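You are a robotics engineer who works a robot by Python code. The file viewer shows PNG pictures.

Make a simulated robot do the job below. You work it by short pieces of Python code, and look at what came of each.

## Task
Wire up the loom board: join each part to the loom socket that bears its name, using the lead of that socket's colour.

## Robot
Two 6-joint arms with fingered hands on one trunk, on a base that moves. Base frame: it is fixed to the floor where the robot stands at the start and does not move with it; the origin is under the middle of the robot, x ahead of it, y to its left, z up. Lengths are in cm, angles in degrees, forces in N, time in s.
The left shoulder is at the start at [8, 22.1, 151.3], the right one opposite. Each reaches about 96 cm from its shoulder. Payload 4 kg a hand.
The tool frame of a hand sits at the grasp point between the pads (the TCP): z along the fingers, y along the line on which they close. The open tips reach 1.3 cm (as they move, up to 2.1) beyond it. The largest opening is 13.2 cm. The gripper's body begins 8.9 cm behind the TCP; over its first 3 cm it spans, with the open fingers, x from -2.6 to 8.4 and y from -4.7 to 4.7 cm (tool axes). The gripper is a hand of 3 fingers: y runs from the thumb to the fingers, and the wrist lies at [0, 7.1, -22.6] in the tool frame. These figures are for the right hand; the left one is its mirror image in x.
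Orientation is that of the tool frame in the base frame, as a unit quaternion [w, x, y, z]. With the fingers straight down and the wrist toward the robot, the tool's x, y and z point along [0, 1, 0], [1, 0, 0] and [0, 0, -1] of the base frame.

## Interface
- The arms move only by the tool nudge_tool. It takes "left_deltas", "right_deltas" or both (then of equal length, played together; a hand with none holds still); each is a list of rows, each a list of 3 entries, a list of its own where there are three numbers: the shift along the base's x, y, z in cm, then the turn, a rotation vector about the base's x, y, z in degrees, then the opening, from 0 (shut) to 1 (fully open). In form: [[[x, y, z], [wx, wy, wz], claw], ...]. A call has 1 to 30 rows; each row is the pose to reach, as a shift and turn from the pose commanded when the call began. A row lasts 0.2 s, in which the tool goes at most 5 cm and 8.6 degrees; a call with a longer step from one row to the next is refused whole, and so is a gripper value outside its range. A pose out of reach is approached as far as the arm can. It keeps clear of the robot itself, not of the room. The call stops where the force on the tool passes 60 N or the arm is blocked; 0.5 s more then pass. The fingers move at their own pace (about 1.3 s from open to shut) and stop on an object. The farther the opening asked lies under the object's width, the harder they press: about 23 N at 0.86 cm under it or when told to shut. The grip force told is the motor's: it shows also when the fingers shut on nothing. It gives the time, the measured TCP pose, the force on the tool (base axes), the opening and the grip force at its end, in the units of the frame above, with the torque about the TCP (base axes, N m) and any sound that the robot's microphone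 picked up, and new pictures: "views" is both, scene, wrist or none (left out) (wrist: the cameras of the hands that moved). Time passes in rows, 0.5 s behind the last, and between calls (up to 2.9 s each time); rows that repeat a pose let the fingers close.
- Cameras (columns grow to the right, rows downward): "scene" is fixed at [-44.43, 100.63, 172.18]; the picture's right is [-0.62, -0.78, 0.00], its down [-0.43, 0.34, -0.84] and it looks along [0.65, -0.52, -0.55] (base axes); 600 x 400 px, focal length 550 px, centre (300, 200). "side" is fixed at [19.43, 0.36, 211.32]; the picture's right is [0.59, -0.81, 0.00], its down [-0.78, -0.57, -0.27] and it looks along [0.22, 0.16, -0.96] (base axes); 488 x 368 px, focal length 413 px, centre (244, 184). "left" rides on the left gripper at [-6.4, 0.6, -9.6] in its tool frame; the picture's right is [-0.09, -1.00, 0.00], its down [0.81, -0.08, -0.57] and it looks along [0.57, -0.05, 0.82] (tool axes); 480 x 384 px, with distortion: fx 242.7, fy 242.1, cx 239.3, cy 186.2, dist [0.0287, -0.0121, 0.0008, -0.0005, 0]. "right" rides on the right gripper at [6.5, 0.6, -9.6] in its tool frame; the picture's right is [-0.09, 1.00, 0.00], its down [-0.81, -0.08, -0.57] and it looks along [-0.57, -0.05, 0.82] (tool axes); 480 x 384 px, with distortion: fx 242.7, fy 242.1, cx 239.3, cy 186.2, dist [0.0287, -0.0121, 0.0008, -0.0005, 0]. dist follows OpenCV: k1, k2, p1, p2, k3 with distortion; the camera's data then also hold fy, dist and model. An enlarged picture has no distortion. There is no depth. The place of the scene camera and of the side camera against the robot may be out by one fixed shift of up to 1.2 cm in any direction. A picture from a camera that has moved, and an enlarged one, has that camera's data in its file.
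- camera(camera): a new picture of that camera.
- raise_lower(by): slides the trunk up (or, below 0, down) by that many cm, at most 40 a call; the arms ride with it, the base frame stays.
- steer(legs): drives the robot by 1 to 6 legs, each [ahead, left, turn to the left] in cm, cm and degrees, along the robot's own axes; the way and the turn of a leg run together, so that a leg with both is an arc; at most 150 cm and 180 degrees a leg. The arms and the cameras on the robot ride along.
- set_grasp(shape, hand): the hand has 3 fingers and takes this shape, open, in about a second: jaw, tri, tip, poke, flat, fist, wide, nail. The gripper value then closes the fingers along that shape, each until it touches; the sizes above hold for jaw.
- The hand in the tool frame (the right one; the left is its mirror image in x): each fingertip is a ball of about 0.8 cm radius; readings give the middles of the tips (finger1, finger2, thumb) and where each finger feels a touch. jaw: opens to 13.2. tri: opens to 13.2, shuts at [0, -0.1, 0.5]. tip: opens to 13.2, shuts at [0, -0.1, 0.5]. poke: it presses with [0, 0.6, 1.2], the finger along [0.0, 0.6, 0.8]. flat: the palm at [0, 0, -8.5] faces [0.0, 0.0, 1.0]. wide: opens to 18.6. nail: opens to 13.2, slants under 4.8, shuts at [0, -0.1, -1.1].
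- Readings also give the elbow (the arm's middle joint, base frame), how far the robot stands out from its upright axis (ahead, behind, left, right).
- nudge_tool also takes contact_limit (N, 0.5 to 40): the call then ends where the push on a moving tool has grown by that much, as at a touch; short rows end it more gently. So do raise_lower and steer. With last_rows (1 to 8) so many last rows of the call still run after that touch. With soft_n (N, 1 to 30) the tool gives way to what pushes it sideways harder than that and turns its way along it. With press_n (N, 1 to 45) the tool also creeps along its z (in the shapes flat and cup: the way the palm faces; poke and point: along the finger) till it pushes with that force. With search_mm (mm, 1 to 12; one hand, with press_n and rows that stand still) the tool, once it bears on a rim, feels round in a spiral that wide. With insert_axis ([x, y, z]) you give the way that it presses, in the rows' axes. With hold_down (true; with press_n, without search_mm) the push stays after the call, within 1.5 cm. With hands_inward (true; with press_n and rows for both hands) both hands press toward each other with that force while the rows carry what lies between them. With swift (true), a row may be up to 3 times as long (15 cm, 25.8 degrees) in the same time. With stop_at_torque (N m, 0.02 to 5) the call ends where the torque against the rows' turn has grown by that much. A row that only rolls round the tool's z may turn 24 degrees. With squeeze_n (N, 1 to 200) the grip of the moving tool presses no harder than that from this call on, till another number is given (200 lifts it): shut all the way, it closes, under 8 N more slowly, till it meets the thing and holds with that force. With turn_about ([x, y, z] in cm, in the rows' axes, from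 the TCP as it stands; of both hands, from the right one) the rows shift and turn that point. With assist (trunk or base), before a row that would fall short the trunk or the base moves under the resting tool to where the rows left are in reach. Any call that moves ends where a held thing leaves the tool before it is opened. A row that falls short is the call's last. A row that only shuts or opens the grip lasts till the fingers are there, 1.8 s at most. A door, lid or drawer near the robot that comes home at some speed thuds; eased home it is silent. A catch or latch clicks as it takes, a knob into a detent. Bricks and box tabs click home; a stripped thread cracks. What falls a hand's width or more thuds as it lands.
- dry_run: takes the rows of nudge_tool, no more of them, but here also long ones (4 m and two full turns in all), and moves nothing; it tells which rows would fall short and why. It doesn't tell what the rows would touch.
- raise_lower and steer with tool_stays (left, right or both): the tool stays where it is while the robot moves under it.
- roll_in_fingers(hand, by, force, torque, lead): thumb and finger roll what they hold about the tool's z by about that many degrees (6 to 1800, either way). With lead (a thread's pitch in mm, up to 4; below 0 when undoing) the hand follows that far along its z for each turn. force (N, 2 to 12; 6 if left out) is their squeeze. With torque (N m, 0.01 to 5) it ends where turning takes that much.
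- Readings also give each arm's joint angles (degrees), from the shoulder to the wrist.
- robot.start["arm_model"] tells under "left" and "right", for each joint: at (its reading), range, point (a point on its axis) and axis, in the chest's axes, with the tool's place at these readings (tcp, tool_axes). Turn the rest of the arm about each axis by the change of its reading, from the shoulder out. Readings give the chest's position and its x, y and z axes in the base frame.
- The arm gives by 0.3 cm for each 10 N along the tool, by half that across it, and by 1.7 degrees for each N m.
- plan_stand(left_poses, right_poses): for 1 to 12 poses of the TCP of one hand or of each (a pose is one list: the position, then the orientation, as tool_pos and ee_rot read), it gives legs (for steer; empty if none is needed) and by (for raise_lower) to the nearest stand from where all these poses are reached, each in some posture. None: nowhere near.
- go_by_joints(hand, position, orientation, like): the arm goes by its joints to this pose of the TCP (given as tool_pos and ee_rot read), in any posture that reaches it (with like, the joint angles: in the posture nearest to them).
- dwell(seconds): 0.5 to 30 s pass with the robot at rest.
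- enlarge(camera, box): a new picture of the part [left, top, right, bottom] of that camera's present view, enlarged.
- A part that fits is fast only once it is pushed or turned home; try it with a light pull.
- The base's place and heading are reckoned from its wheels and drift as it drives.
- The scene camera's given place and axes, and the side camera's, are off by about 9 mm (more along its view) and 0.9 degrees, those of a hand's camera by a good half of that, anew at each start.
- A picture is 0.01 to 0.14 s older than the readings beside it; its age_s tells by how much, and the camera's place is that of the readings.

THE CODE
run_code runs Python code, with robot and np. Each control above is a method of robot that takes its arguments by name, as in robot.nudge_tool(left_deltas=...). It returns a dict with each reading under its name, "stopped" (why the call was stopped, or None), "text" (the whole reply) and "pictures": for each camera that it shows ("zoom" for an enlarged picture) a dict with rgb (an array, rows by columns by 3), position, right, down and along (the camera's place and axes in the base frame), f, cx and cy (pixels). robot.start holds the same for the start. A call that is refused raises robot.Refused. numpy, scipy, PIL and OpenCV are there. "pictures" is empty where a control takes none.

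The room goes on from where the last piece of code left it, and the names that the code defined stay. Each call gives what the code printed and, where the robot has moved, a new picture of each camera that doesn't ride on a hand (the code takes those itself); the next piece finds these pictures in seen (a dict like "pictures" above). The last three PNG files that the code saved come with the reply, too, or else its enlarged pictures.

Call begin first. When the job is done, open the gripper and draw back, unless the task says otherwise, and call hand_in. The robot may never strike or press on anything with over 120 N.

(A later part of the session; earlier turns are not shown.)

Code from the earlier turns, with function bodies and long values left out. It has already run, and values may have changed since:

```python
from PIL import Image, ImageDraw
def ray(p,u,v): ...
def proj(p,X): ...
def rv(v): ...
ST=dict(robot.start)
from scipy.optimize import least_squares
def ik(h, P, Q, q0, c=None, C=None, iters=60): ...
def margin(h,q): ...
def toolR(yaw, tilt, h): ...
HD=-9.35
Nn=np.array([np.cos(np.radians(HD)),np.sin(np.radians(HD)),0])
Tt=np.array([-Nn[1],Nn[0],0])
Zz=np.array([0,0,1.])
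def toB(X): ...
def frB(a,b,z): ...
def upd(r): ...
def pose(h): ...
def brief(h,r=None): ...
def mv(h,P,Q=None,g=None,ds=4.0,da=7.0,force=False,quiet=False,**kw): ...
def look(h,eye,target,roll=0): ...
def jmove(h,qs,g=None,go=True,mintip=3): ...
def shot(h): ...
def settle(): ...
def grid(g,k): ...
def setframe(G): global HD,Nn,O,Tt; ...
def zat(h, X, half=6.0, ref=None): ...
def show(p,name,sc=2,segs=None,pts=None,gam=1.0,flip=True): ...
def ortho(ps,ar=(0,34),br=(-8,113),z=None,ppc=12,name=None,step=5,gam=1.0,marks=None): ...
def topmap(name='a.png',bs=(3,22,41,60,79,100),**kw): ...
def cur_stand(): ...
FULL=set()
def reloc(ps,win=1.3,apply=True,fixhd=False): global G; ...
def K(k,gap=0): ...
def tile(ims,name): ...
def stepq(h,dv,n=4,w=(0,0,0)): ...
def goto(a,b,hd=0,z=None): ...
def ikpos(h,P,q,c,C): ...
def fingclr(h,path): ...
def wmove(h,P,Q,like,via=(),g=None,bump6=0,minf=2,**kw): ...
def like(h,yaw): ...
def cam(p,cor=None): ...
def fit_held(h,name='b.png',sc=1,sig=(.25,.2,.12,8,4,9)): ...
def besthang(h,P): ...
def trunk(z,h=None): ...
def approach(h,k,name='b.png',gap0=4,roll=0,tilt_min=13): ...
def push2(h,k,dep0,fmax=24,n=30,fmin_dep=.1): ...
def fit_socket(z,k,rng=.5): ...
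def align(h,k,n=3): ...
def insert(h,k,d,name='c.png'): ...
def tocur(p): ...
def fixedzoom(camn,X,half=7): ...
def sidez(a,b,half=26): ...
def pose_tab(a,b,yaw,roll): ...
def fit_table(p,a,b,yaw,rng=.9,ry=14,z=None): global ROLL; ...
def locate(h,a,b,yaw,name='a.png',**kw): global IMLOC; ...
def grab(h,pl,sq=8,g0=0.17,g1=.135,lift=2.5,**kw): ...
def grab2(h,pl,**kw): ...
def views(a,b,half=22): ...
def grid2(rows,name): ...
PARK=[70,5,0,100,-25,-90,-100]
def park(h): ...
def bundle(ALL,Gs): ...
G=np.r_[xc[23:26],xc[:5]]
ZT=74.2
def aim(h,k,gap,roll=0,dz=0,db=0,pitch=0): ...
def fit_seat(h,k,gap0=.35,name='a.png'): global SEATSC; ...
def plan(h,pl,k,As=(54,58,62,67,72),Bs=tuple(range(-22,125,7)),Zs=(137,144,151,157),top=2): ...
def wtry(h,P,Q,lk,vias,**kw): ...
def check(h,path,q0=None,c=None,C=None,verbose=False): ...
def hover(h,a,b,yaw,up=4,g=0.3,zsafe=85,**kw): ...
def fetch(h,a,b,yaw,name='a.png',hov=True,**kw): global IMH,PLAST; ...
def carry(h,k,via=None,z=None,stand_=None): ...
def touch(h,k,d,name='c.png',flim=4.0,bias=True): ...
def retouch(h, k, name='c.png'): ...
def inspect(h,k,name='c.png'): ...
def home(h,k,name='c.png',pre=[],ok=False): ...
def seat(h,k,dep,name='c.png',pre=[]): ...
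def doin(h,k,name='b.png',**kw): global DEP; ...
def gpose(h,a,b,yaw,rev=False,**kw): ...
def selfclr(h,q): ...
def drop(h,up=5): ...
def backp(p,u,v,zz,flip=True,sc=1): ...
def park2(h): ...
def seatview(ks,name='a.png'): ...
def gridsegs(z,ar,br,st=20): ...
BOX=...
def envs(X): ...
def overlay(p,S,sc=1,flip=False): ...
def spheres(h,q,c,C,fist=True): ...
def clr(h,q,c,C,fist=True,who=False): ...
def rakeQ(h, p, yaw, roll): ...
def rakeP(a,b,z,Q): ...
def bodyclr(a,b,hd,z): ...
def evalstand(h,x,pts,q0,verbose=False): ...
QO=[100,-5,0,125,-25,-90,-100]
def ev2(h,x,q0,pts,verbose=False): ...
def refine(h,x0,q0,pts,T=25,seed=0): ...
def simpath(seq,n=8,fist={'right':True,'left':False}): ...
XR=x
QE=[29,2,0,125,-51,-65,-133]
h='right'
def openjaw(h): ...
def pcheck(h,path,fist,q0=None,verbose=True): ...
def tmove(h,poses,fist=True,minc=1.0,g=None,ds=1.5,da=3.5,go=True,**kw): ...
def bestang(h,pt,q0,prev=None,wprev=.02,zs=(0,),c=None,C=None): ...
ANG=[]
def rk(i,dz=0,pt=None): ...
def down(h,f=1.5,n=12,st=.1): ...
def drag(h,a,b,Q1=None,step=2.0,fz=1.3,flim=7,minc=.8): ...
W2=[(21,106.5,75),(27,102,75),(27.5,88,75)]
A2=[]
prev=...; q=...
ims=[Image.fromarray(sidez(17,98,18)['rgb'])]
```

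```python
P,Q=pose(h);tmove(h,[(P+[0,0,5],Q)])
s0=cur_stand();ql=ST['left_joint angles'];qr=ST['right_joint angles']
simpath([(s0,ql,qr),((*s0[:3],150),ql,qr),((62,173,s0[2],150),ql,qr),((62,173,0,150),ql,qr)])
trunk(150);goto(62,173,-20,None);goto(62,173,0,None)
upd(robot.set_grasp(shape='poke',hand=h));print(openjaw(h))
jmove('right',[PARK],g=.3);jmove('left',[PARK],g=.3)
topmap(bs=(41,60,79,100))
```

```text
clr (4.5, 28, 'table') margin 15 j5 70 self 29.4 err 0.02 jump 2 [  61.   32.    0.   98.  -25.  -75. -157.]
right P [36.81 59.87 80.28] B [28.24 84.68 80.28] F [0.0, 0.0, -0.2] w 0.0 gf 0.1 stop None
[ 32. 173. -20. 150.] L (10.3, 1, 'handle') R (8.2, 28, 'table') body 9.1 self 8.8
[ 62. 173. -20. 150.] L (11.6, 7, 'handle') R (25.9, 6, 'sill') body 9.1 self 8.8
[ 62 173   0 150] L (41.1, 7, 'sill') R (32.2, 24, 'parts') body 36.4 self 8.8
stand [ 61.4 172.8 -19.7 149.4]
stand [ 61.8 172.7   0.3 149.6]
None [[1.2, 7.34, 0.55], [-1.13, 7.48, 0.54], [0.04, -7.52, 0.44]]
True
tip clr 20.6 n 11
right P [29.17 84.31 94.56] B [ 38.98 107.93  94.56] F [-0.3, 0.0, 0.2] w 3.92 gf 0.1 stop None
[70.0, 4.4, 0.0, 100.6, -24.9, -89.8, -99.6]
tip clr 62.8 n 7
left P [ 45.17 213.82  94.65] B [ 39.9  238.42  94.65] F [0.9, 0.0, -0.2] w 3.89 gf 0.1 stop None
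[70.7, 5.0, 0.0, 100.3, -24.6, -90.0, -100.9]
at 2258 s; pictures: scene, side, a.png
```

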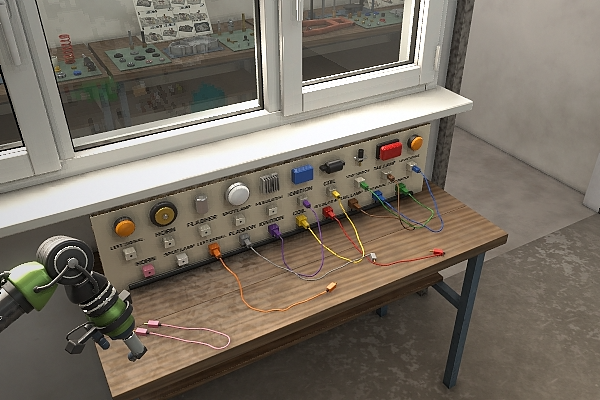

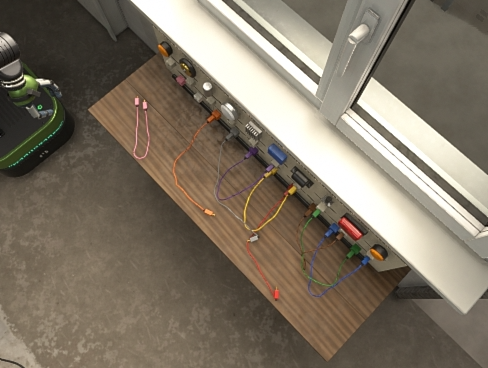

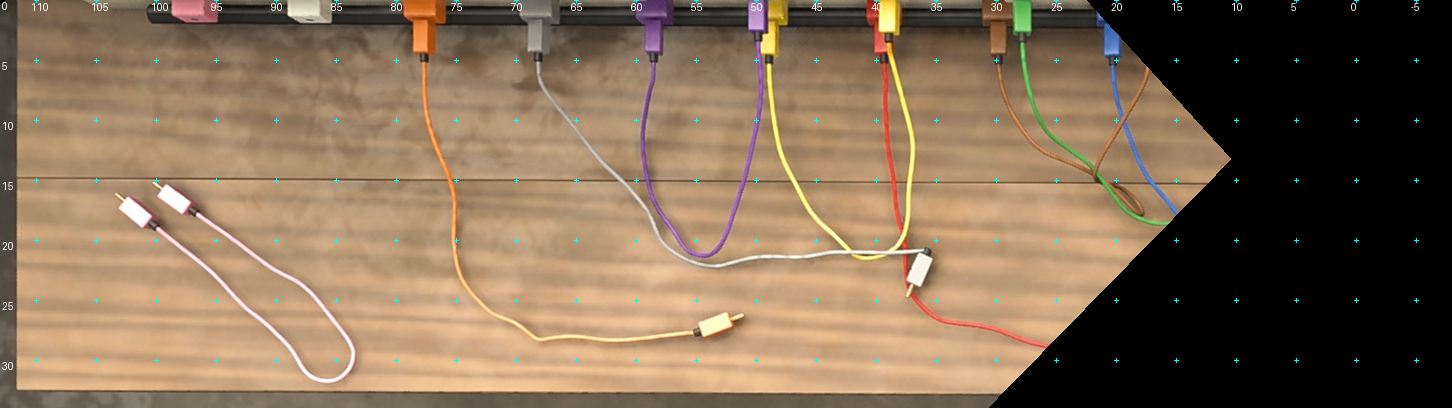

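```python
o=plan('right',(17.6,101.5,47),'B0',top=4)
o=[x for x in o if x[0]>=18 and x[1][0]>=62];print(o[:3])
```

```text
right B0 (16, (62, 118, 0, 151), [-12.0, -5.0, 0.0, 76.0, -33.0, -49.0, -104.0], [-6.0, 15.0, 0.0, 58.0, -44.0, -72.0, -65.0])
right B0 (21, (62, 118, 0, 157), [-12.0, 1.0, 0.0, 58.0, -41.0, -39.0, -94.0], [-6.0, 23.0, 0.0, 33.0, -49.0, -60.0, -52.0])
right B0 (23, (67, 118, 0, 137), [-10.0, -3.0, 0.0, 97.0, -25.0, -69.0, -120.0], [-6.0, 18.0, 0.0, 77.0, -41.0, -88.0, -81.0])
right B0 (24, (67, 118, 0, 144), [-11.0, -1.0, 0.0, 84.0, -28.0, -58.0, -114.0], [-6.0, 20.0, 0.0, 63.0, -42.0, -79.0, -72.0])
[(21, (62, 118, 0, 157), [-12.0, 1.0, 0.0, 58.0, -41.0, -39.0, -94.0], [-6.0, 23.0, 0.0, 33.0, -49.0, -60.0, -52.0]), (23, (67, 118, 0, 137), [-10.0, -3.0, 0.0, 97.0, -25.0, -69.0, -120.0], [-6.0, 18.0, 0.0, 77.0, -41.0, -88.0, -81.0]), (24, (67, 118, 0, 144), [-11.0, -1.0, 0.0, 84.0, -28.0, -58.0, -114.0], [-6.0, 20.0, 0.0, 63.0, -42.0, -79.0, -72.0])]
at 2258 s; pictures: none, as the robot has not moved
```

```python
goto(65,120,0,149);h='right'
wtry(h,frB(14,92,85),toolR(HD,18,h),like(h,0),[[frB(24,72,93),frB(18,86,88)],[]],g=.3);settle()
p=shot(h);reloc([p],win=1.8);reloc([p],win=.9);print(np.round(cur_stand(),1))
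show(p,'b.png',1,pts=[grid(G,k) for k in('B0','B1','T0','T1','T2')])
hover(h,17.6,101.3,47);pl=locate(h,17.6,101.3,47,rng=1.1,ry=18)
```

```text
stand [ 64.6 120.8   1.3 149.5]
reloc [ 0.29  1.54  1.06 -0.03] {'B0': 0.4, 'B1': 0.5, 'T0': 0.5, 'T1': 0.1}
reloc [ 0.22  0.   -0.   -0.03] {'B0': 0.4, 'B1': 0.4, 'T0': 0.4, 'T1': 0.1}
[ 65.5 120.    0.8 149.6]
plug a 18.13 b 100.81 yaw 51.7 roll 0 score 0.63
at 2270 s; pictures: scene, side, b.png, a.png
```

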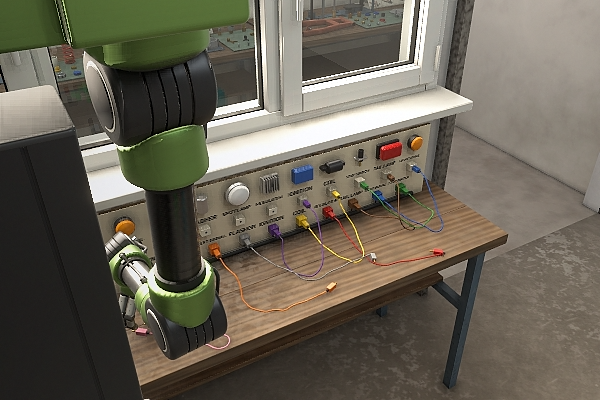

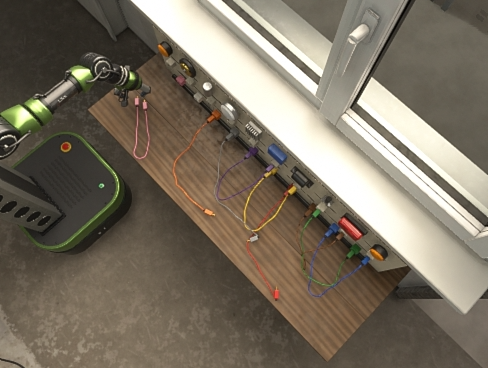

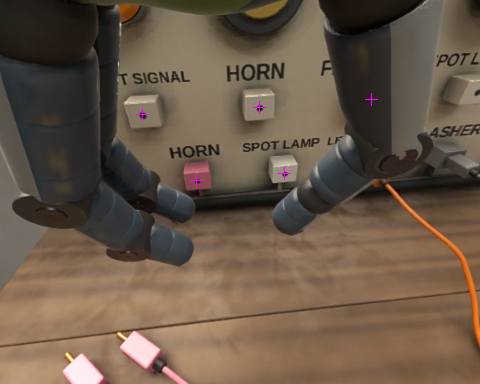

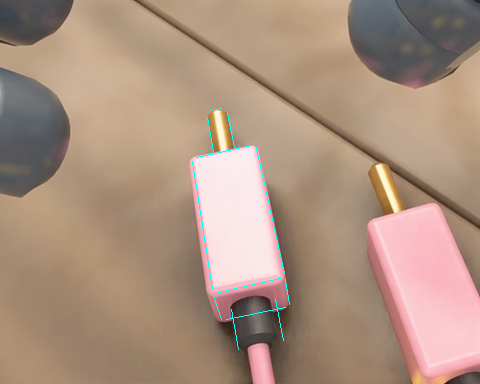

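```python
ok=fetch(h,*pl,hov=False,back=.1,g0=.155)
```

```text
plug a 18.14 b 100.80 yaw 51.7 roll 0 score 0.63
plug a 18.05 b 100.59 yaw 50.5 roll 0 score 0.68
tips over table [0.78 1.2  0.83] err(tool) [-0.13  0.27  0.1 ] F [ 0.23 -1.11  2.6 ]
F [0.56, -0.49, 1.99] w 0.93
w 0.92 gf 7.1
['right_fingertips: [[1.19, 1.2, 0.69], [-1.17, 1.18, 0.57], [0.02, -1.32, 0.35]]', 'right_touch: [[1.11, 0.63, 0.48], [-1.24, 0.59, 0.48], [-0.02, -0.69, 0.45]]']
held fit [-0.01  0.31  0.04 -0.72  2.95  1.65] score 0.55 in tool [-0.02 -0.1   0.78] axis [-0.98  0.02  0.19]
GOOD
at 2278 s; pictures: scene, side, a.png
```

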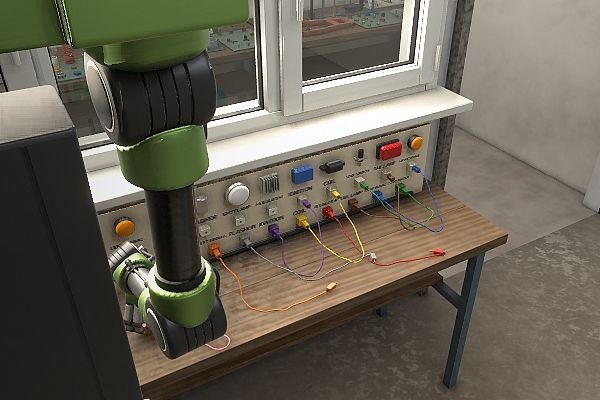

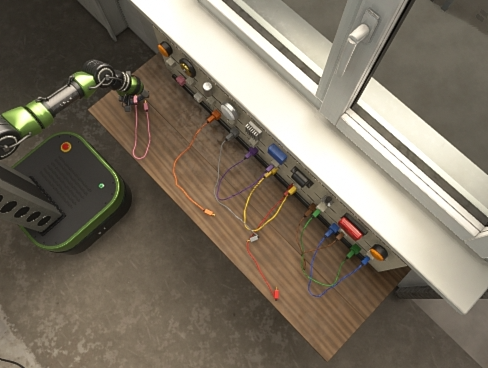

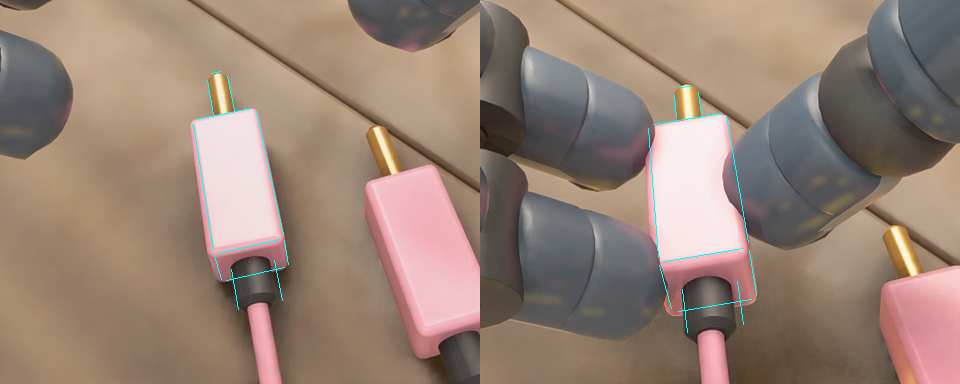

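```python
P,Q=pose(h);mv(h,P+[0,0,6],Q,ds=1.5,force=True,quiet=True)
Bk=K('B0');wtry(h,frB(13,Bk[1],84),toolR(HD,18,h),like(h,0),[[frB(18,90,86)],[]],ds=1.5);settle()
reloc([shot(h)],win=.9,fixhd=True)
d=approach(h,'B0',name='a.png',tilt_min=14);DEP,im=touch(h,'B0',d,name='b.png');print(DEP)
```

```text
reloc [ 0.   -0.04  0.13  0.03] {'B0': 0.4, 'T0': 0.3, 'T1': 0.3, 'T2': 0.7}
held fit [-0.06  0.01  0.02  2.29 -0.35 -0.18] score 0.56 in tool [ 0.03 -0.08  0.76] axis [-0.98  0.02  0.18]
meas: gap 1.20 db 0.00 dz -0.15 yaw -0.7 pitch 3.2 | plug 0.49 ring 0.98 shift -0.06 -0.02
meas: gap 0.56 db -0.09 dz -0.14 yaw -0.2 pitch 2.7 | plug 0.50 ring 0.99 shift -0.08 0.03
meas: gap 0.46 db 0.01 dz 0.12 yaw -0.3 pitch 2.4 | plug 0.51 ring 0.99 shift -0.15 0.01
meas: gap 0.55 db 0.03 dz -0.12 yaw -0.3 pitch 2.2 | plug 0.50 ring 0.99 shift -0.19 0.00
tilt 13.4 q [-3.0, 16.2, 0.0, 58.2, -43.5, -71.0, -67.1]
touch -0.13:0.1 -0.10:1.4 -0.01:3.8 0.02:5.6 []
0.023063430099389715
at 2297 s; pictures: scene, side, a.png, b.png
```

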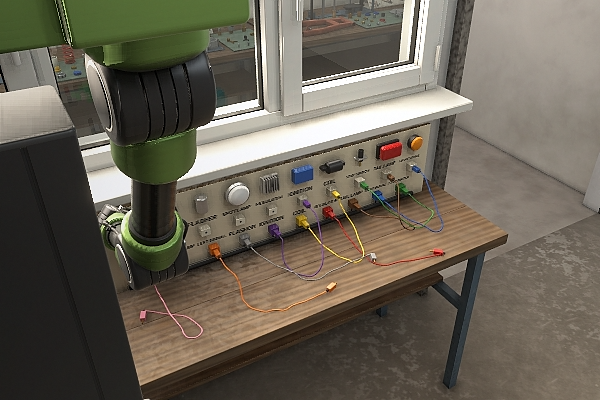

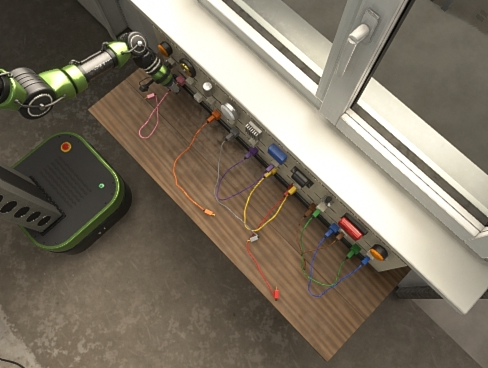

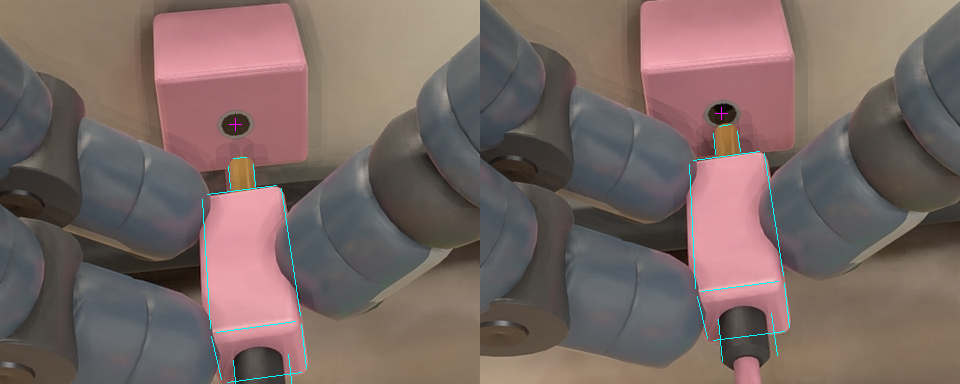

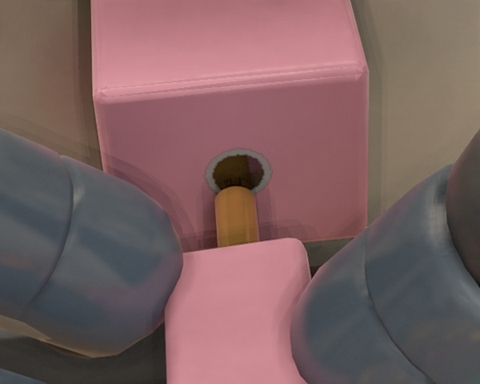

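```python
def reaim(h,k,db,dz,name='b.png',flim=4):
    # the pin bears on the face now: shift it by db, dz and feel in again
    P0=pose(h)[0];stepq(h,-Nn*.6);stepq(h,Tt*db+Zz*dz);settle();stepq(h,Nn*.25);F=np.zeros(3);log=[]
    for i in range(12):
        lat=F-(F@Nn)*Nn;F,s=stepq(h,Nn*.12+np.clip(lat*.025,-.05,.05));dep=(pose(h)[0]-P0)@Nn+.03;log.append(f'{dep:.2f}:{-F@Nn:.1f}')
        if -F@Nn>flim or s or dep>.5:break
    print('touch',' '.join(log),s);im=show(zat(h,grid(G,k)-.3*Nn,1.2),name,1,gam=.7);return dep,im
DEP,im=reaim(h,'B0',-.02,.28)
```

```text
touch -0.04:0.4 0.14:1.1 0.26:2.8 0.31:4.2 []
at 2304 s; pictures: scene, side, b.png
```

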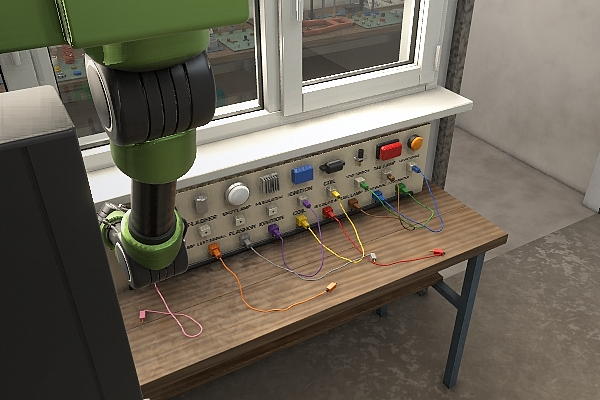

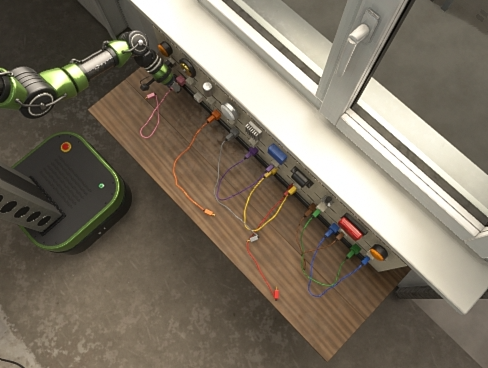

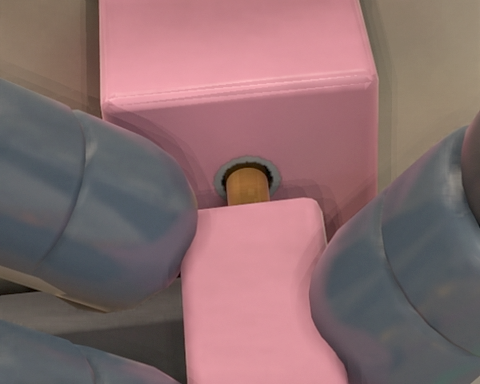

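```python
ok=seat(h,'B0',DEP+.05,name='b.png',pre=[im]);print(ok,FULL)
if ok:
    park2(h);topmap()
```

```text
B0 0.55:3 0.56:4 0.63:8 0.68:9 0.66:10 0.70:12 0.71:14 Flat 0.8 1.7 T [-0.01  0.07  0.08] NO SNAP
held fit [-0.12  0.05 -0.07 -0.11  8.13  2.69] score 0.43 in tool [ 0.24 -0.02  0.68] axis [-0.94  0.04  0.33]
seat B0: gap 0.56 roll -12 pitch 0.2 yaw 0.4 shift -0.08 0.17 scores [0.56 0.33]
regrip err [-0.19 -0.09 -0.07] F [0.29, 0.22, -0.45] w 0.88
['right_fingertips: [[1.23, 1.24, 0.62], [-1.16, 1.24, 0.42], [-0.05, -1.18, 0.35]]', 'right_touch: [[0.97, 0.81, 0.57], [-1.08, 0.7, 0.53], [0.0, -0.56, 0.45]]']
B0 0.69:2 0.77:6 0.74:8 0.75:10 0.96:10 0.98:11 0.99:13 1.01:16 1.01:19 Flat 0.8 1.6 T [0.04 0.14 0.14] NO SNAP
seat B0: gap 0.37 roll -17 pitch -0.8 yaw 0.8 shift -0.01 0.06 scores [0.54 0.36]
regrip err [0.02 0.03 0.1 ] F [-0.35, 0.88, -0.16] w 0.73
['right_fingertips: [[1.17, 0.97, 0.48], [-1.21, 1.16, 0.6], [0.05, -1.36, 0.35]]', 'right_touch: [[0.88, 0.46, 0.47], [-1.08, 0.7, 0.57], [0.01, -0.63, 0.42]]']
B0 0.88:2 0.89:3 0.94:6 0.96:8['heard: snap'] Flat 0.4 1.2 T [0.03 0.01 0.03] SNAP
extra 0.05:11 0.20:13
seat B0: gap 0.09 roll -18 pitch -0.0 yaw -0.7 shift -0.01 0.03 scores [0.57 0.36]
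True {'B5', 'T8', 'T6', 'B7', 'B2', 'B4', 'B3', 'B8', 'B0', 'T9', 'B6', 'B9', 'T7', 'T5'}
at 2362 s; pictures: scene, side, b.png, a.png
```

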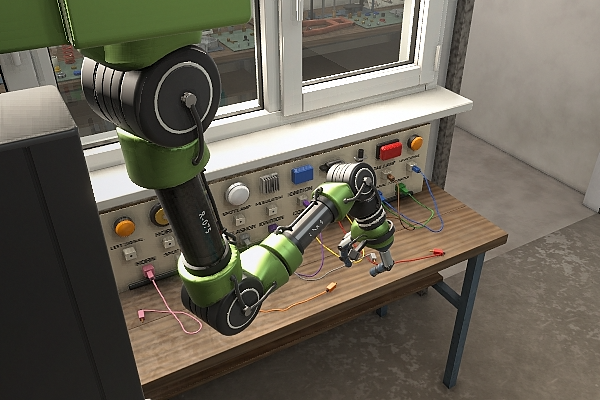

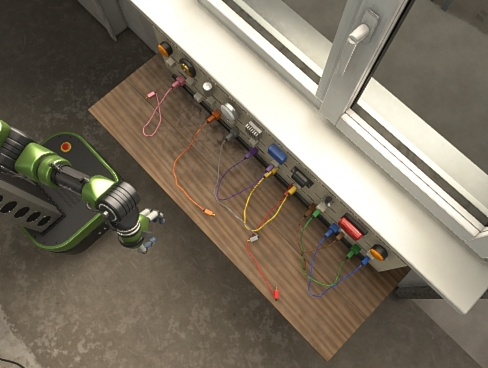

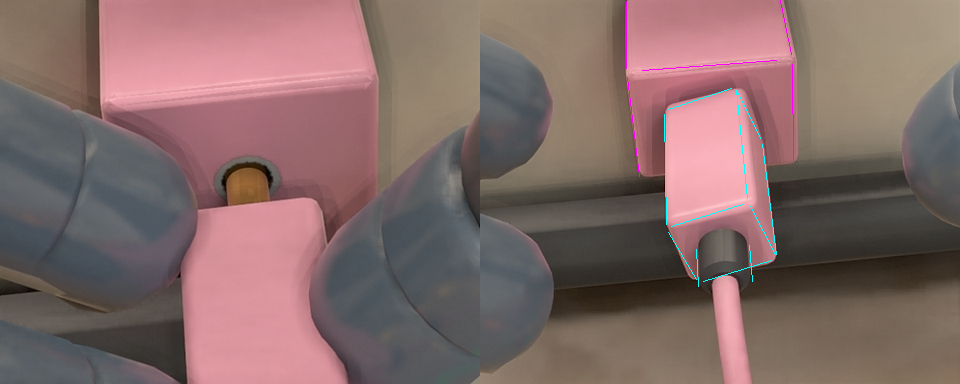

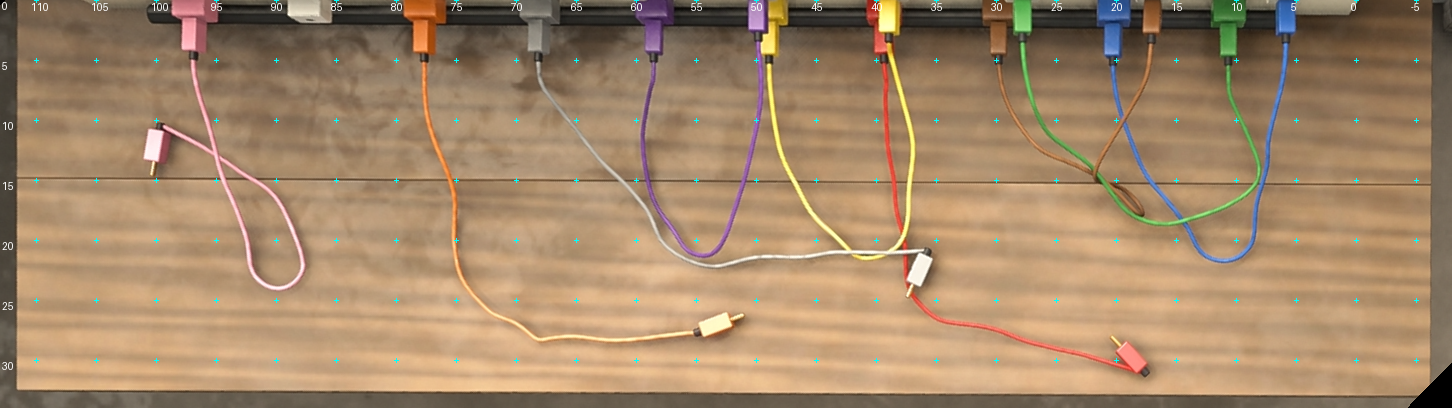

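```python
FL={'right':False,'left':True}
s0=cur_stand();ql=ST['left_joint angles'];qr=ST['right_joint angles'];Z0=s0[3]
simpath([(s0,ql,qr),(s0,ql,QO),((63,-68,0,Z0),ql,QO),((63,-68,0,Z0),QE,QO),((63,-68,20,Z0),QE,QO),((63,-68,20,122),QE,QO),((40,-68,20,122),QE,QO)],fist=FL,n=14)
x=XR.copy();x[:4]=[32.2,-67.5,20,110];x[4:]=[49,10,-4,49,11,-4,69,8,0]
ev2('left',x,[26,49,0,45,-70,-39,-106],[(-13,21.5,75,0),(-13,21.5,77,0),(-15,10,75,.5),(-16,-4.8,75,1),(-2,-4.8,75,1.3),(12,-3,75,2)],True);
```

```text
[ 66. 120.   1. 150.] L (40.7, 14, 'sill') R (22.8, 27, 'table') body 10.4 self 8.9
[ 63. -68.   0. 150.] L (24.4, 31, 'table') R (38.0, 6, 'table') body 8.7 self 8.9
[ 63. -68.   0. 150.] L (23.1, 24, 'sill') R (82.6, 0, 'col') body 39.4 self 8.9
[ 63. -68.  20. 150.] L (23.4, 24, 'sill') R (74.1, 0, 'col') body 36.8 self 8.9
[ 63 -68  20 122] L (17.7, 24, 'table') R (74.1, 0, 'col') body 37.0 self 8.9
[ 40 -68  20 122] L (10.2, 25, 'parts') R (58.7, 0, 'col') body 31.0 self 8.9
(-13, 21.5, 75) [49. 10. -4.] [  27.   42.    0.   59.  -62.  -41. -117.] [ 0.4 12.2  7.2 37.3  5.   8.7] (0.4, 12, 'board')
(-13, 21.5, 77) [49. 10. -4.] [  27.   43.    0.   61.  -59.  -42. -120.] [ 0.4 12.8  7.6 37.5  5.   8.7] (0.4, 12, 'board')
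(-15, 10, 75) [49. 10. -4.] [  18.   31.    0.   79.  -61.  -53. -121.] [ 2.2 12.7 10.1 31.2  5.   8.7] (2.2, 28, 'table')
(-16, -4.8, 75) [49. 11. -4.] [   3.   21.    0.   95.  -66.  -67. -121.] [-3.6 10.9 13.7 24.4  5.   8.7] (-3.6, 14, 'col')
(-2, -4.8, 75) [55. 10. -3.] [  13.    6.    0.  119.  -51.  -68. -137.] [ 2.7  4.9 14.1 16.7  5.   7.7] (2.7, 28, 'table')
(12, -3, 75) [69.  8.  0.] [  35.    3.    0.  132.  -24.  -78. -161.] [ 3.2  1.8 16.4 15.1  5.   4.4] (3.2, 24, 'table')
body [30.3 51.2]
at 2362 s; pictures: none, as the robot has not moved
```

```python
sc=tocur(dict(seen['scene']))
for uv in[(458,128),(520,162),(588,200),(599,205),(447,172),(437,180),(449,385)]: print(uv,backp(sc,*uv,0,flip=False).round(0))
z=fixedzoom('scene',frB(-15,-22,85),22);Image.fromarray(z['rgb']).save('a.png')
segs=[(frB(a,b,60),frB(a,b,110)) for a,b in((-14.5,-18),(-14.5,-32),(-30,-18))]+[(frB(1,-17.8,101.8),frB(-20,-17.8,101.8)),(frB(-20.1,-6.6,ZT),frB(20,-6.6,ZT))]
show(z,'a.png',2,segs=segs,flip=False);
```

```text
(458, 128) [-139. -160.    0.]
(520, 162) [ -82. -160.    0.]
(588, 200) [ -32. -159.    0.]
(599, 205) [ -25. -160.    0.]
(447, 172) [ -95. -110.    0.]
(437, 180) [-91. -99.   0.]
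(449, 385) [27. -2.  0.]
at 2362 s; pictures: a.png
```

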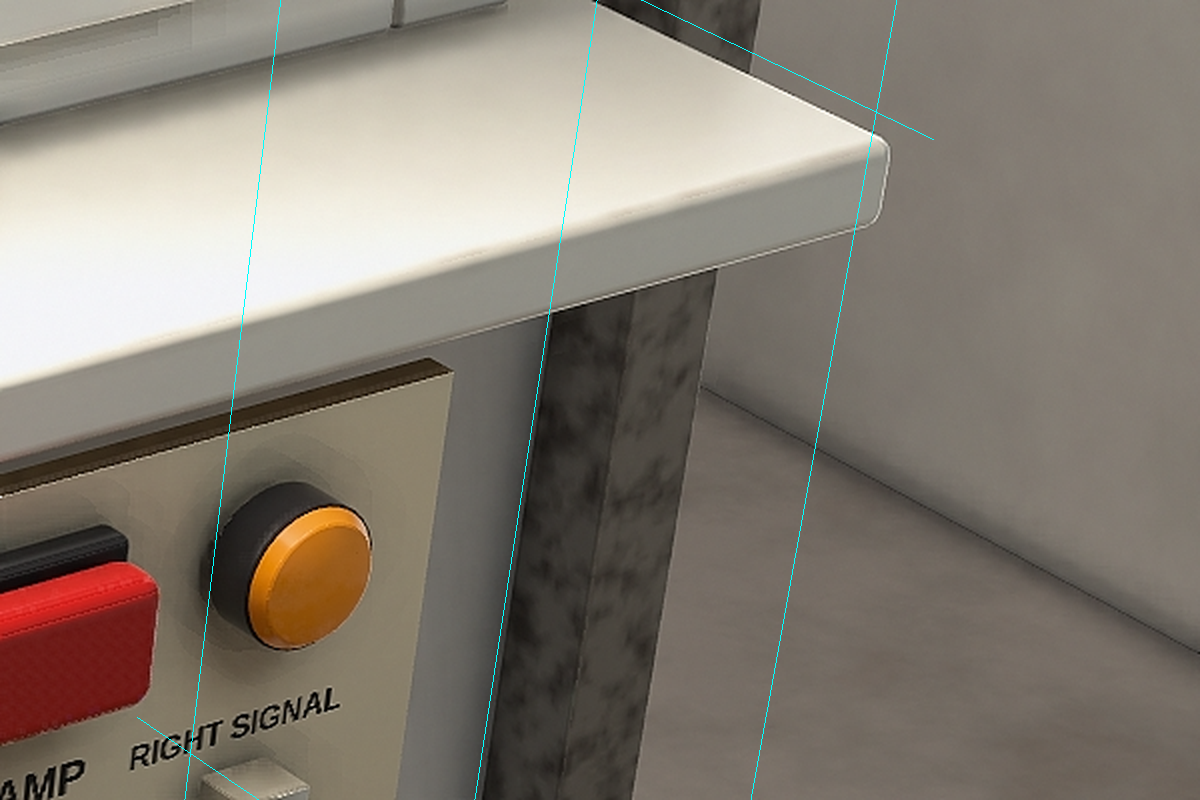

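```python
BOX['rwall']=([-200,-200,0],[300,-158,260]);LO=np.array([v[0] for v in BOX.values()],float);HI=np.array([v[1] for v in BOX.values()],float);BN=list(BOX)
jmove('right',[QO],g=.3)
goto(64,120,0,None)
x,y,th=ST['robot x, y, heading'];print(np.round(cur_stand(),1))
goto(64,25,0,None);goto(63,-64,0,None)
jmove('left',[QE],g=.7)
goto(63,-64,20,None)
h='left';p=shot(h);show(p,'a.png',2,segs=[(frB(-20.1,-6.7,ZT),frB(0,-6.7,ZT)),(frB(0,-6.7,ZT),frB(32.3,-6.7,ZT)),(frB(32.3,-6.7,ZT),frB(32.3,15,ZT)),(frB(.9,.4,ZT),frB(.9,.4,97))]);
```

```text
tip clr 24.5 n 7
right P [ -2.13  36.7  104.4 ] B [ 65.5   55.84 104.4 ] F [0.0, 0.7, 0.0] w 3.87 gf 0.0 stop None
[100.3, -4.9, 0.0, 124.5, -24.9, -89.2, -99.8]
stand [ 63.6 119.8   0.8 149.5]
[ 63.6 119.8   0.8 149.5]
stand [ 64.5  29.    1.5 149.6]
stand [ 63.7 -63.9  -1.4 149.6]
tip clr 20.6 n 14
left P [ 37.39 -31.96 116.95] B [ 17.98  -7.54 116.95] F [-0.4, -0.4, -0.1] w 9.37 gf 0.0 stop None
[29.1, 1.8, 0.0, 125.9, -50.7, -65.5, -133.6]
stand [ 63.6 -63.6  20.4 149.6]
at 2381 s; pictures: scene, side, a.png
```

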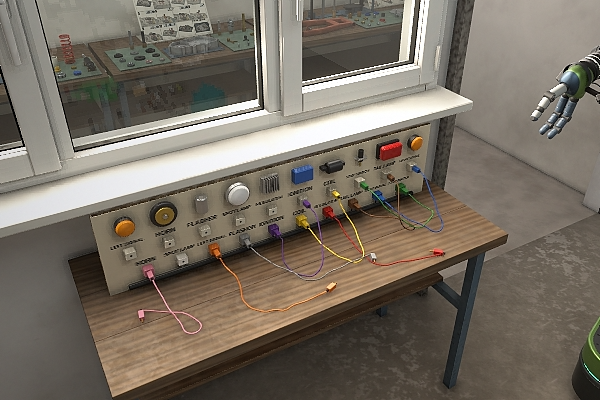

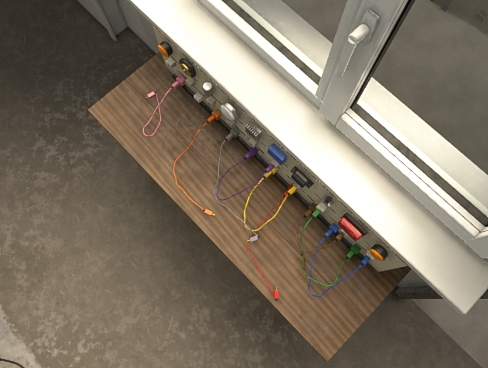

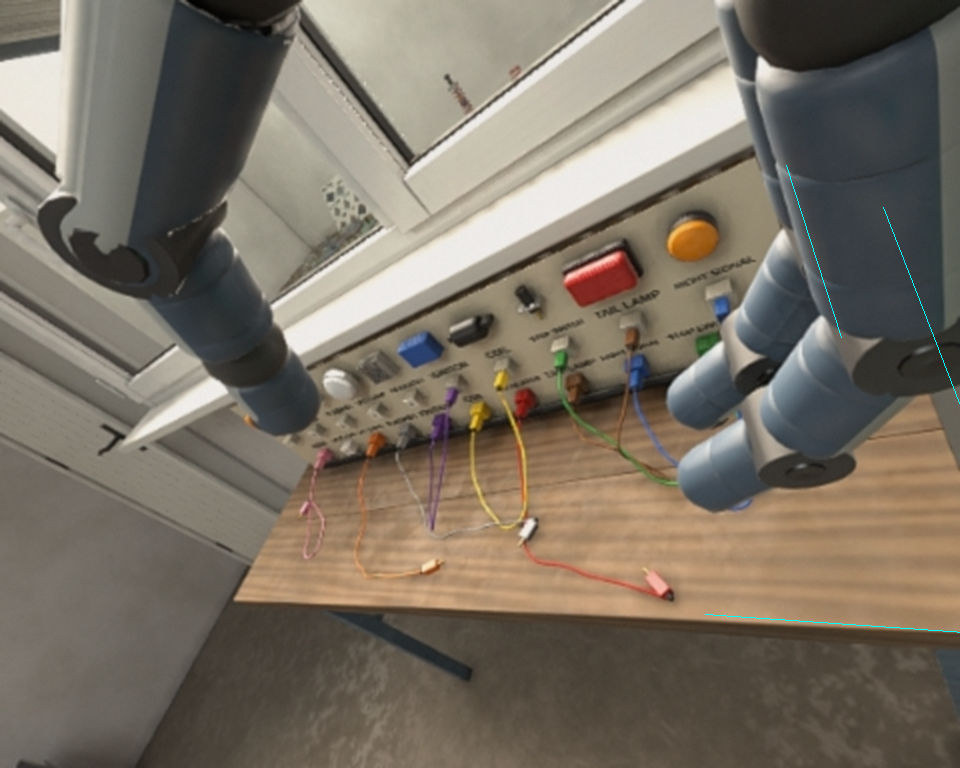

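```python
trunk(120)
Q=rakeQ(h,35,5,15);tmove(h,[(frB(44,-10,87),Q)],fist=False,g=.55)
s0=cur_stand();ql=ST['left_joint angles'];qr=ST['right_joint angles']
simpath([(s0,ql,qr),((33,-67,20,s0[3]),ql,qr)],fist={'left':False,'right':False},n=12)
goto(33,-67,20,None);brief(h)
SEG=[(frB(a,-6.7,ZT),frB(a+5,-6.7,ZT)) for a in np.arange(-20.1,30,5)]+[(frB(.9,.4,z_),frB(.9,.4,z_+4)) for z_ in np.arange(ZT,96,4)]+[(frB(.9,b,ZT),frB(.9,b+3,ZT)) for b in np.arange(.4,20,3)]
p=shot(h);show(p,'a.png',2,segs=SEG,pts=[grid(G,k)-Nn*3.2 for k in('T9','B9','T8','B8','B7','T7')]);
```

```text
clr (12.5, 24, 'table') margin 7 j5 50 self 0.4 err 0.00 jump 3 [   6.  -29.    0.  140.  -77.  -50. -127.]
left P [ 11.24 -31.29  86.96] B [ 44.02 -10.04  86.96] F [0.2, 0.5, -0.5] w 7.29 gf 0.1 stop None
[ 33. -67.  20. 120.] L (10.7, 18, 'sill') R (28.1, 29, 'rwall') body 28.9 self 0.8
stand [ 33.4 -67.4  20.3 120.1]
left P [ 40.98 -38.56  87.07] B [ 13.62 -13.66  87.07] F [-0.4, -0.1, -0.2] w 7.29 gf 0.1 stop None
at 2391 s; pictures: scene, side, a.png
```

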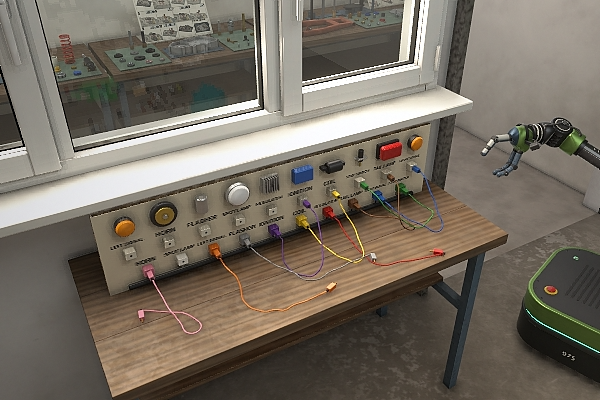

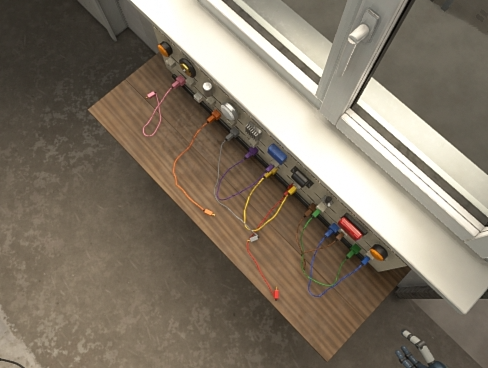

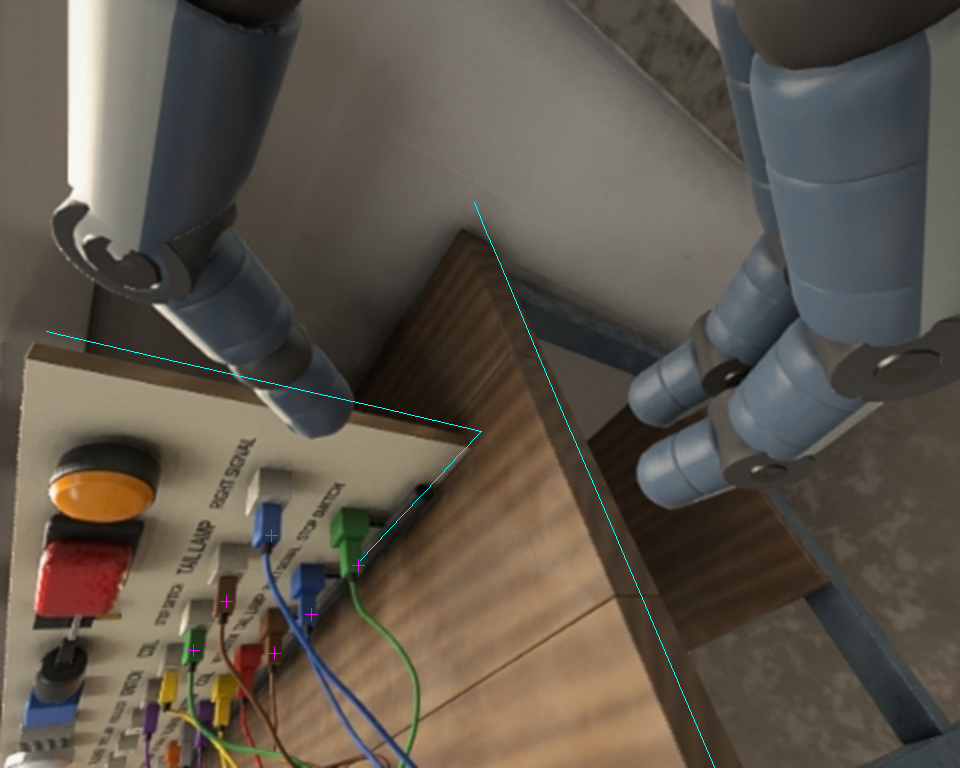

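```python
def reloc_pts(p,obs,sc=2,apply=True):
    global G
    c=cam(p);H,W=p['rgb'].shape[:2];Xs=np.array([o[0] for o in obs]);uv=np.array([[W-1-((o[1][0]+.5)/sc-.5),H-1-((o[1][1]+.5)/sc-.5)] for o in obs]);c0=Xs.mean(0)
    f=lambda x:np.r_[np.ravel([np.array(proj(c,c0+rv([0,0,x[0]])@(X-c0)+[x[1],x[2],x[3]]))-u for X,u in zip(Xs,uv)]),x[0]/1.5,x[3]/.15]
    s=least_squares(f,np.zeros(4),loss='cauchy',f_scale=2);x=s.x;print('reloc',x.round(2),np.linalg.norm(f(x)[:-2].reshape(-1,2),axis=1).round(1))
    if apply:
        g=G.copy();g[0]+=x[0];P=np.array([G[1],G[2],c0[2]]);P=c0+rv([0,0,x[0]])@(P-c0)+[x[1],x[2],0];g[1:3]=P[:2];G=g;setframe(G)
obs=[(frB(.9,.4,ZT),(467,446)),(frB(-20.1,-6.7,ZT),(463,230)),(frB(15.1,-6.7,ZT),(614,595))]+[(grid(G,k)-Nn*3.3,uv) for k,uv in(('T9',(266,553)),('B9',(353,581)),('T8',(222,617)),('B7',(272,668)),('T7',(191,667)))]
reloc_pts(p,obs);print(np.round(cur_stand(),1),toB(pose(h)[0]))
SEG=[(frB(a,-6.7,ZT),frB(a+5,-6.7,ZT)) for a in np.arange(-20.1,30,5)]+[(frB(.9,.4,z_),frB(.9,.4,z_+4)) for z_ in np.arange(ZT,96,4)]+[(frB(.9,b,ZT),frB(.9,b+3,ZT)) for b in np.arange(.4,20,3)]
show(p,'a.png',2,segs=SEG,pts=[grid(G,k)-Nn*3.3 for k in('T9','B9','T8','B8','B7','T7')])
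# survey the column from two places
ps=[]
for eye in(frB(22,-26,92),frB(14,-40,92)):
    for roll in(180,135,90,-135,-90):
        P,Q=look(h,eye,frB(-19,-22,80),roll);q,e=ik(h,P,Q,ST[h+'_joint angles']);print(roll,q.round(0),round(e,1),margin(h,q).min().round(0),round(selfclr(h,q),1))
```

```text
reloc [ 1.55  0.12  1.96 -0.28] [1.3 2.3 0.5 0.5 1.  0.7 0.5 0.2]
[ 35.5 -68.5  18.7 120.1] [ 14.19 -15.34  87.07]
180 [  30.  -23.    0.  158.   -7.  -80. -126.] 0.0 -11.0 -2.0
135 [  47.   -5.    0.  147.   19. -118. -105.] 0.0 -3.0 8.9
90 [  58.   -2.    0.  131.   49. -133.  -72.] 0.0 -18.0 10.9
-135 [  12.  -45.    0.  152.  -52.  -29. -112.] 0.0 -5.0 -2.3
-90 [  30.  -49.    0.  136. -210.  -32.   17.] 0.0 -46.0 -9.6
180 [ -26.  -11.    0.  149.  -63. -114.  -87.] 0.0 -2.0 7.6
135 [   3.  -15.    0.  156.  -14. -117.  -59.] 0.0 -9.0 4.4
90 [  31.  -26.    0.  150.   33. -104.  -41.] 0.0 -3.0 -3.4
-135 [ -42.  -16.    0.  137.  -93.  -98. -103.] 0.0 10.0 9.0
-90 [ -46.  -26.    0.  127. -112.  -78. -113.] 0.0 20.0 12.2
at 2391 s; pictures: a.png
```

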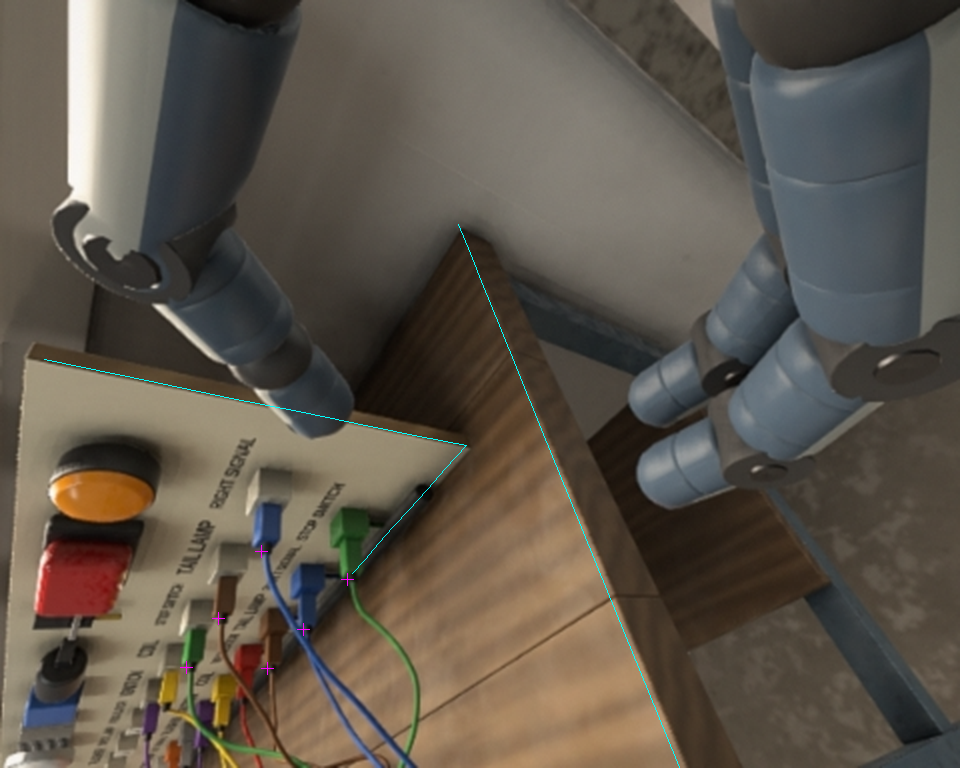

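```python
def line2(p,uv,flip,sc=2,zs=(60,100)):
    c=cam(p) if 'h' in p else p;H,W=p['rgb'].shape[:2];u,v=(uv[0]+.5)/sc-.5,(uv[1]+.5)/sc-.5
    if flip:u,v=W-1-u,H-1-v
    o,d=ray(c,u,v);B0=toB(o);B1=toB(o+d);return B0[:2],(B1-B0)[:2]
def isect(l1,l2): t=np.linalg.solve(np.c_[l1[1],-l2[1]],l2[0]-l1[0]);return (l1[0]+t[0]*l1[1]).round(1)
zs_=fixedzoom('scene',frB(-15,-22,85),22);show(zs_,'a.png',2,flip=False)
L1=line2(p,(650,78),True);L2=line2(p,(700,30),True)
for nm,uv in(('left',(520,540)),('mid',(598,540)),('right',(677,540))):
    l=line2(zs_,uv,False);print(nm,isect(l,L1),isect(l,L2))
print(L1,L2)
zz=zat(h,frB(-19,-24,75),12);show(zz,'b.png',1);
```

```text
left [-21.2 -24.9] [-26.7 -30.3]
mid [-17.1 -24.6] [-21.9 -29.5]
right [-13.  -24.3] [-17.2 -28.7]
(array([ 21.68, -21.93]), array([-0.84, -0.06])) (array([ 21.68, -21.93]), array([-0.82, -0.14]))
at 2391 s; pictures: a.png, b.png
```

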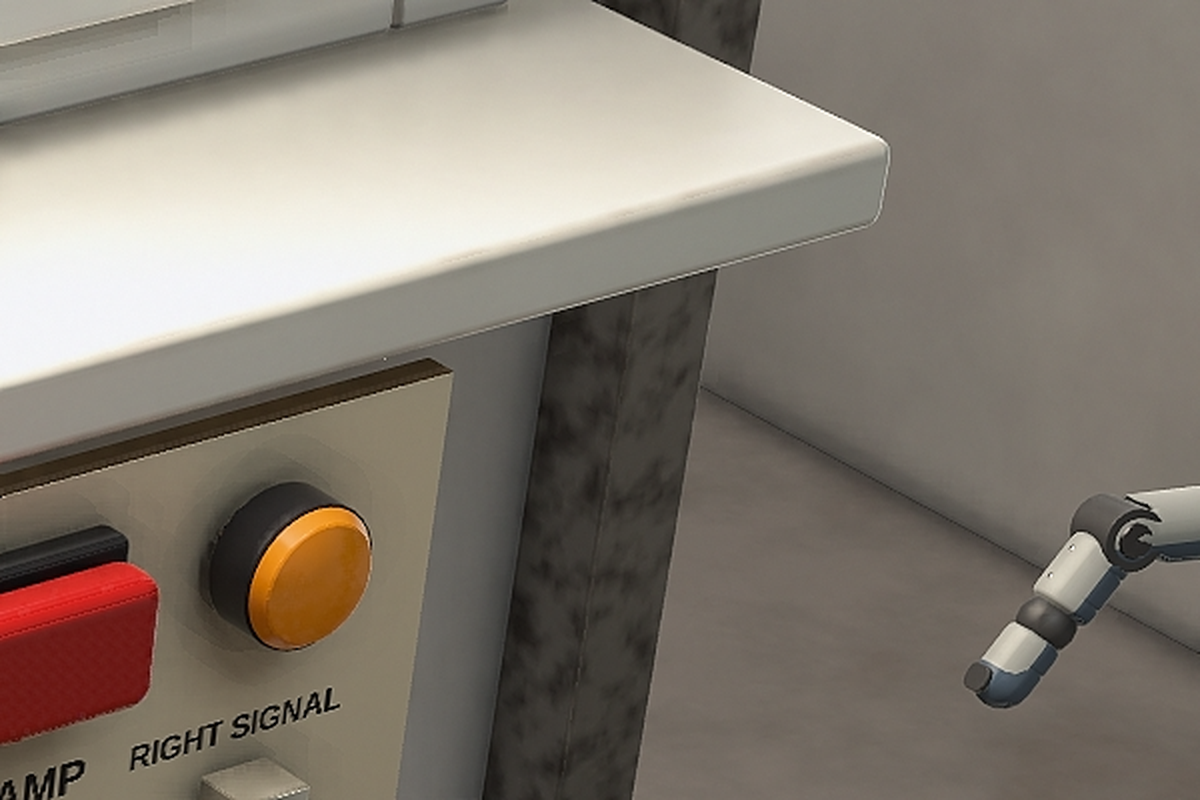

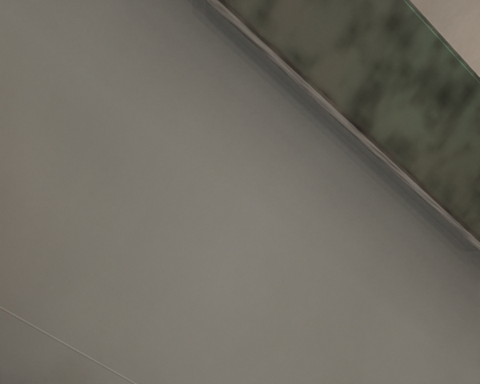

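```python
BOX['col']=([-30,-29.7,0],[-16.6,-24,260]);BOX['wall']=([-60,-26,0],[-20.7,300,260]);LO=np.array([v[0] for v in BOX.values()],float);HI=np.array([v[1] for v in BOX.values()],float);BN=list(BOX)
Q=rakeQ(h,28,-3,18)
tmove(h,[(frB(2,-10,83.5),Q)],fist=False)
trunk(110,h);print(np.round(cur_stand(),1),toB(pose(h)[0]))
tmove(h,[(frB(-10.5,-6,83),Q)],fist=False,contact_limit=5)
p1=shot(h);z=zat(h,frB(-13,22,ZT),16)
ortho([z,p1],ar=(-24,3),br=(-10,50),z=ZT+.05,ppc=20,name='a.png',gam=.55,step=2);show(p1,'b.png',2,gam=.6);
```

```text
clr (4.5, 19, 'sill') margin 9 j5 51 self 1.2 err 0.00 jump 3 [   2.   -5.    0.  111.  -93.  -59. -119.]
left P [ 53.86 -34.45  83.5 ] B [  1.75 -10.04  83.5 ] F [1.0, -0.6, 0.0] w 7.29 gf 0.0 stop None
[ 35.2 -68.5  18.7 110. ] [  1.74 -10.05  83.55]
clr (1.7, 14, 'col') margin 27 j5 60 self 13.0 err 0.00 jump 3 [   1.   18.    0.   99.  -87.  -60. -131.]
left P [ 66.38 -31.58  82.89] B [-10.44  -6.01  82.89] F [-0.4, -0.6, -0.4] w 7.29 gf 0.1 stop None
at 2403 s; pictures: scene, side, a.png, b.png
```

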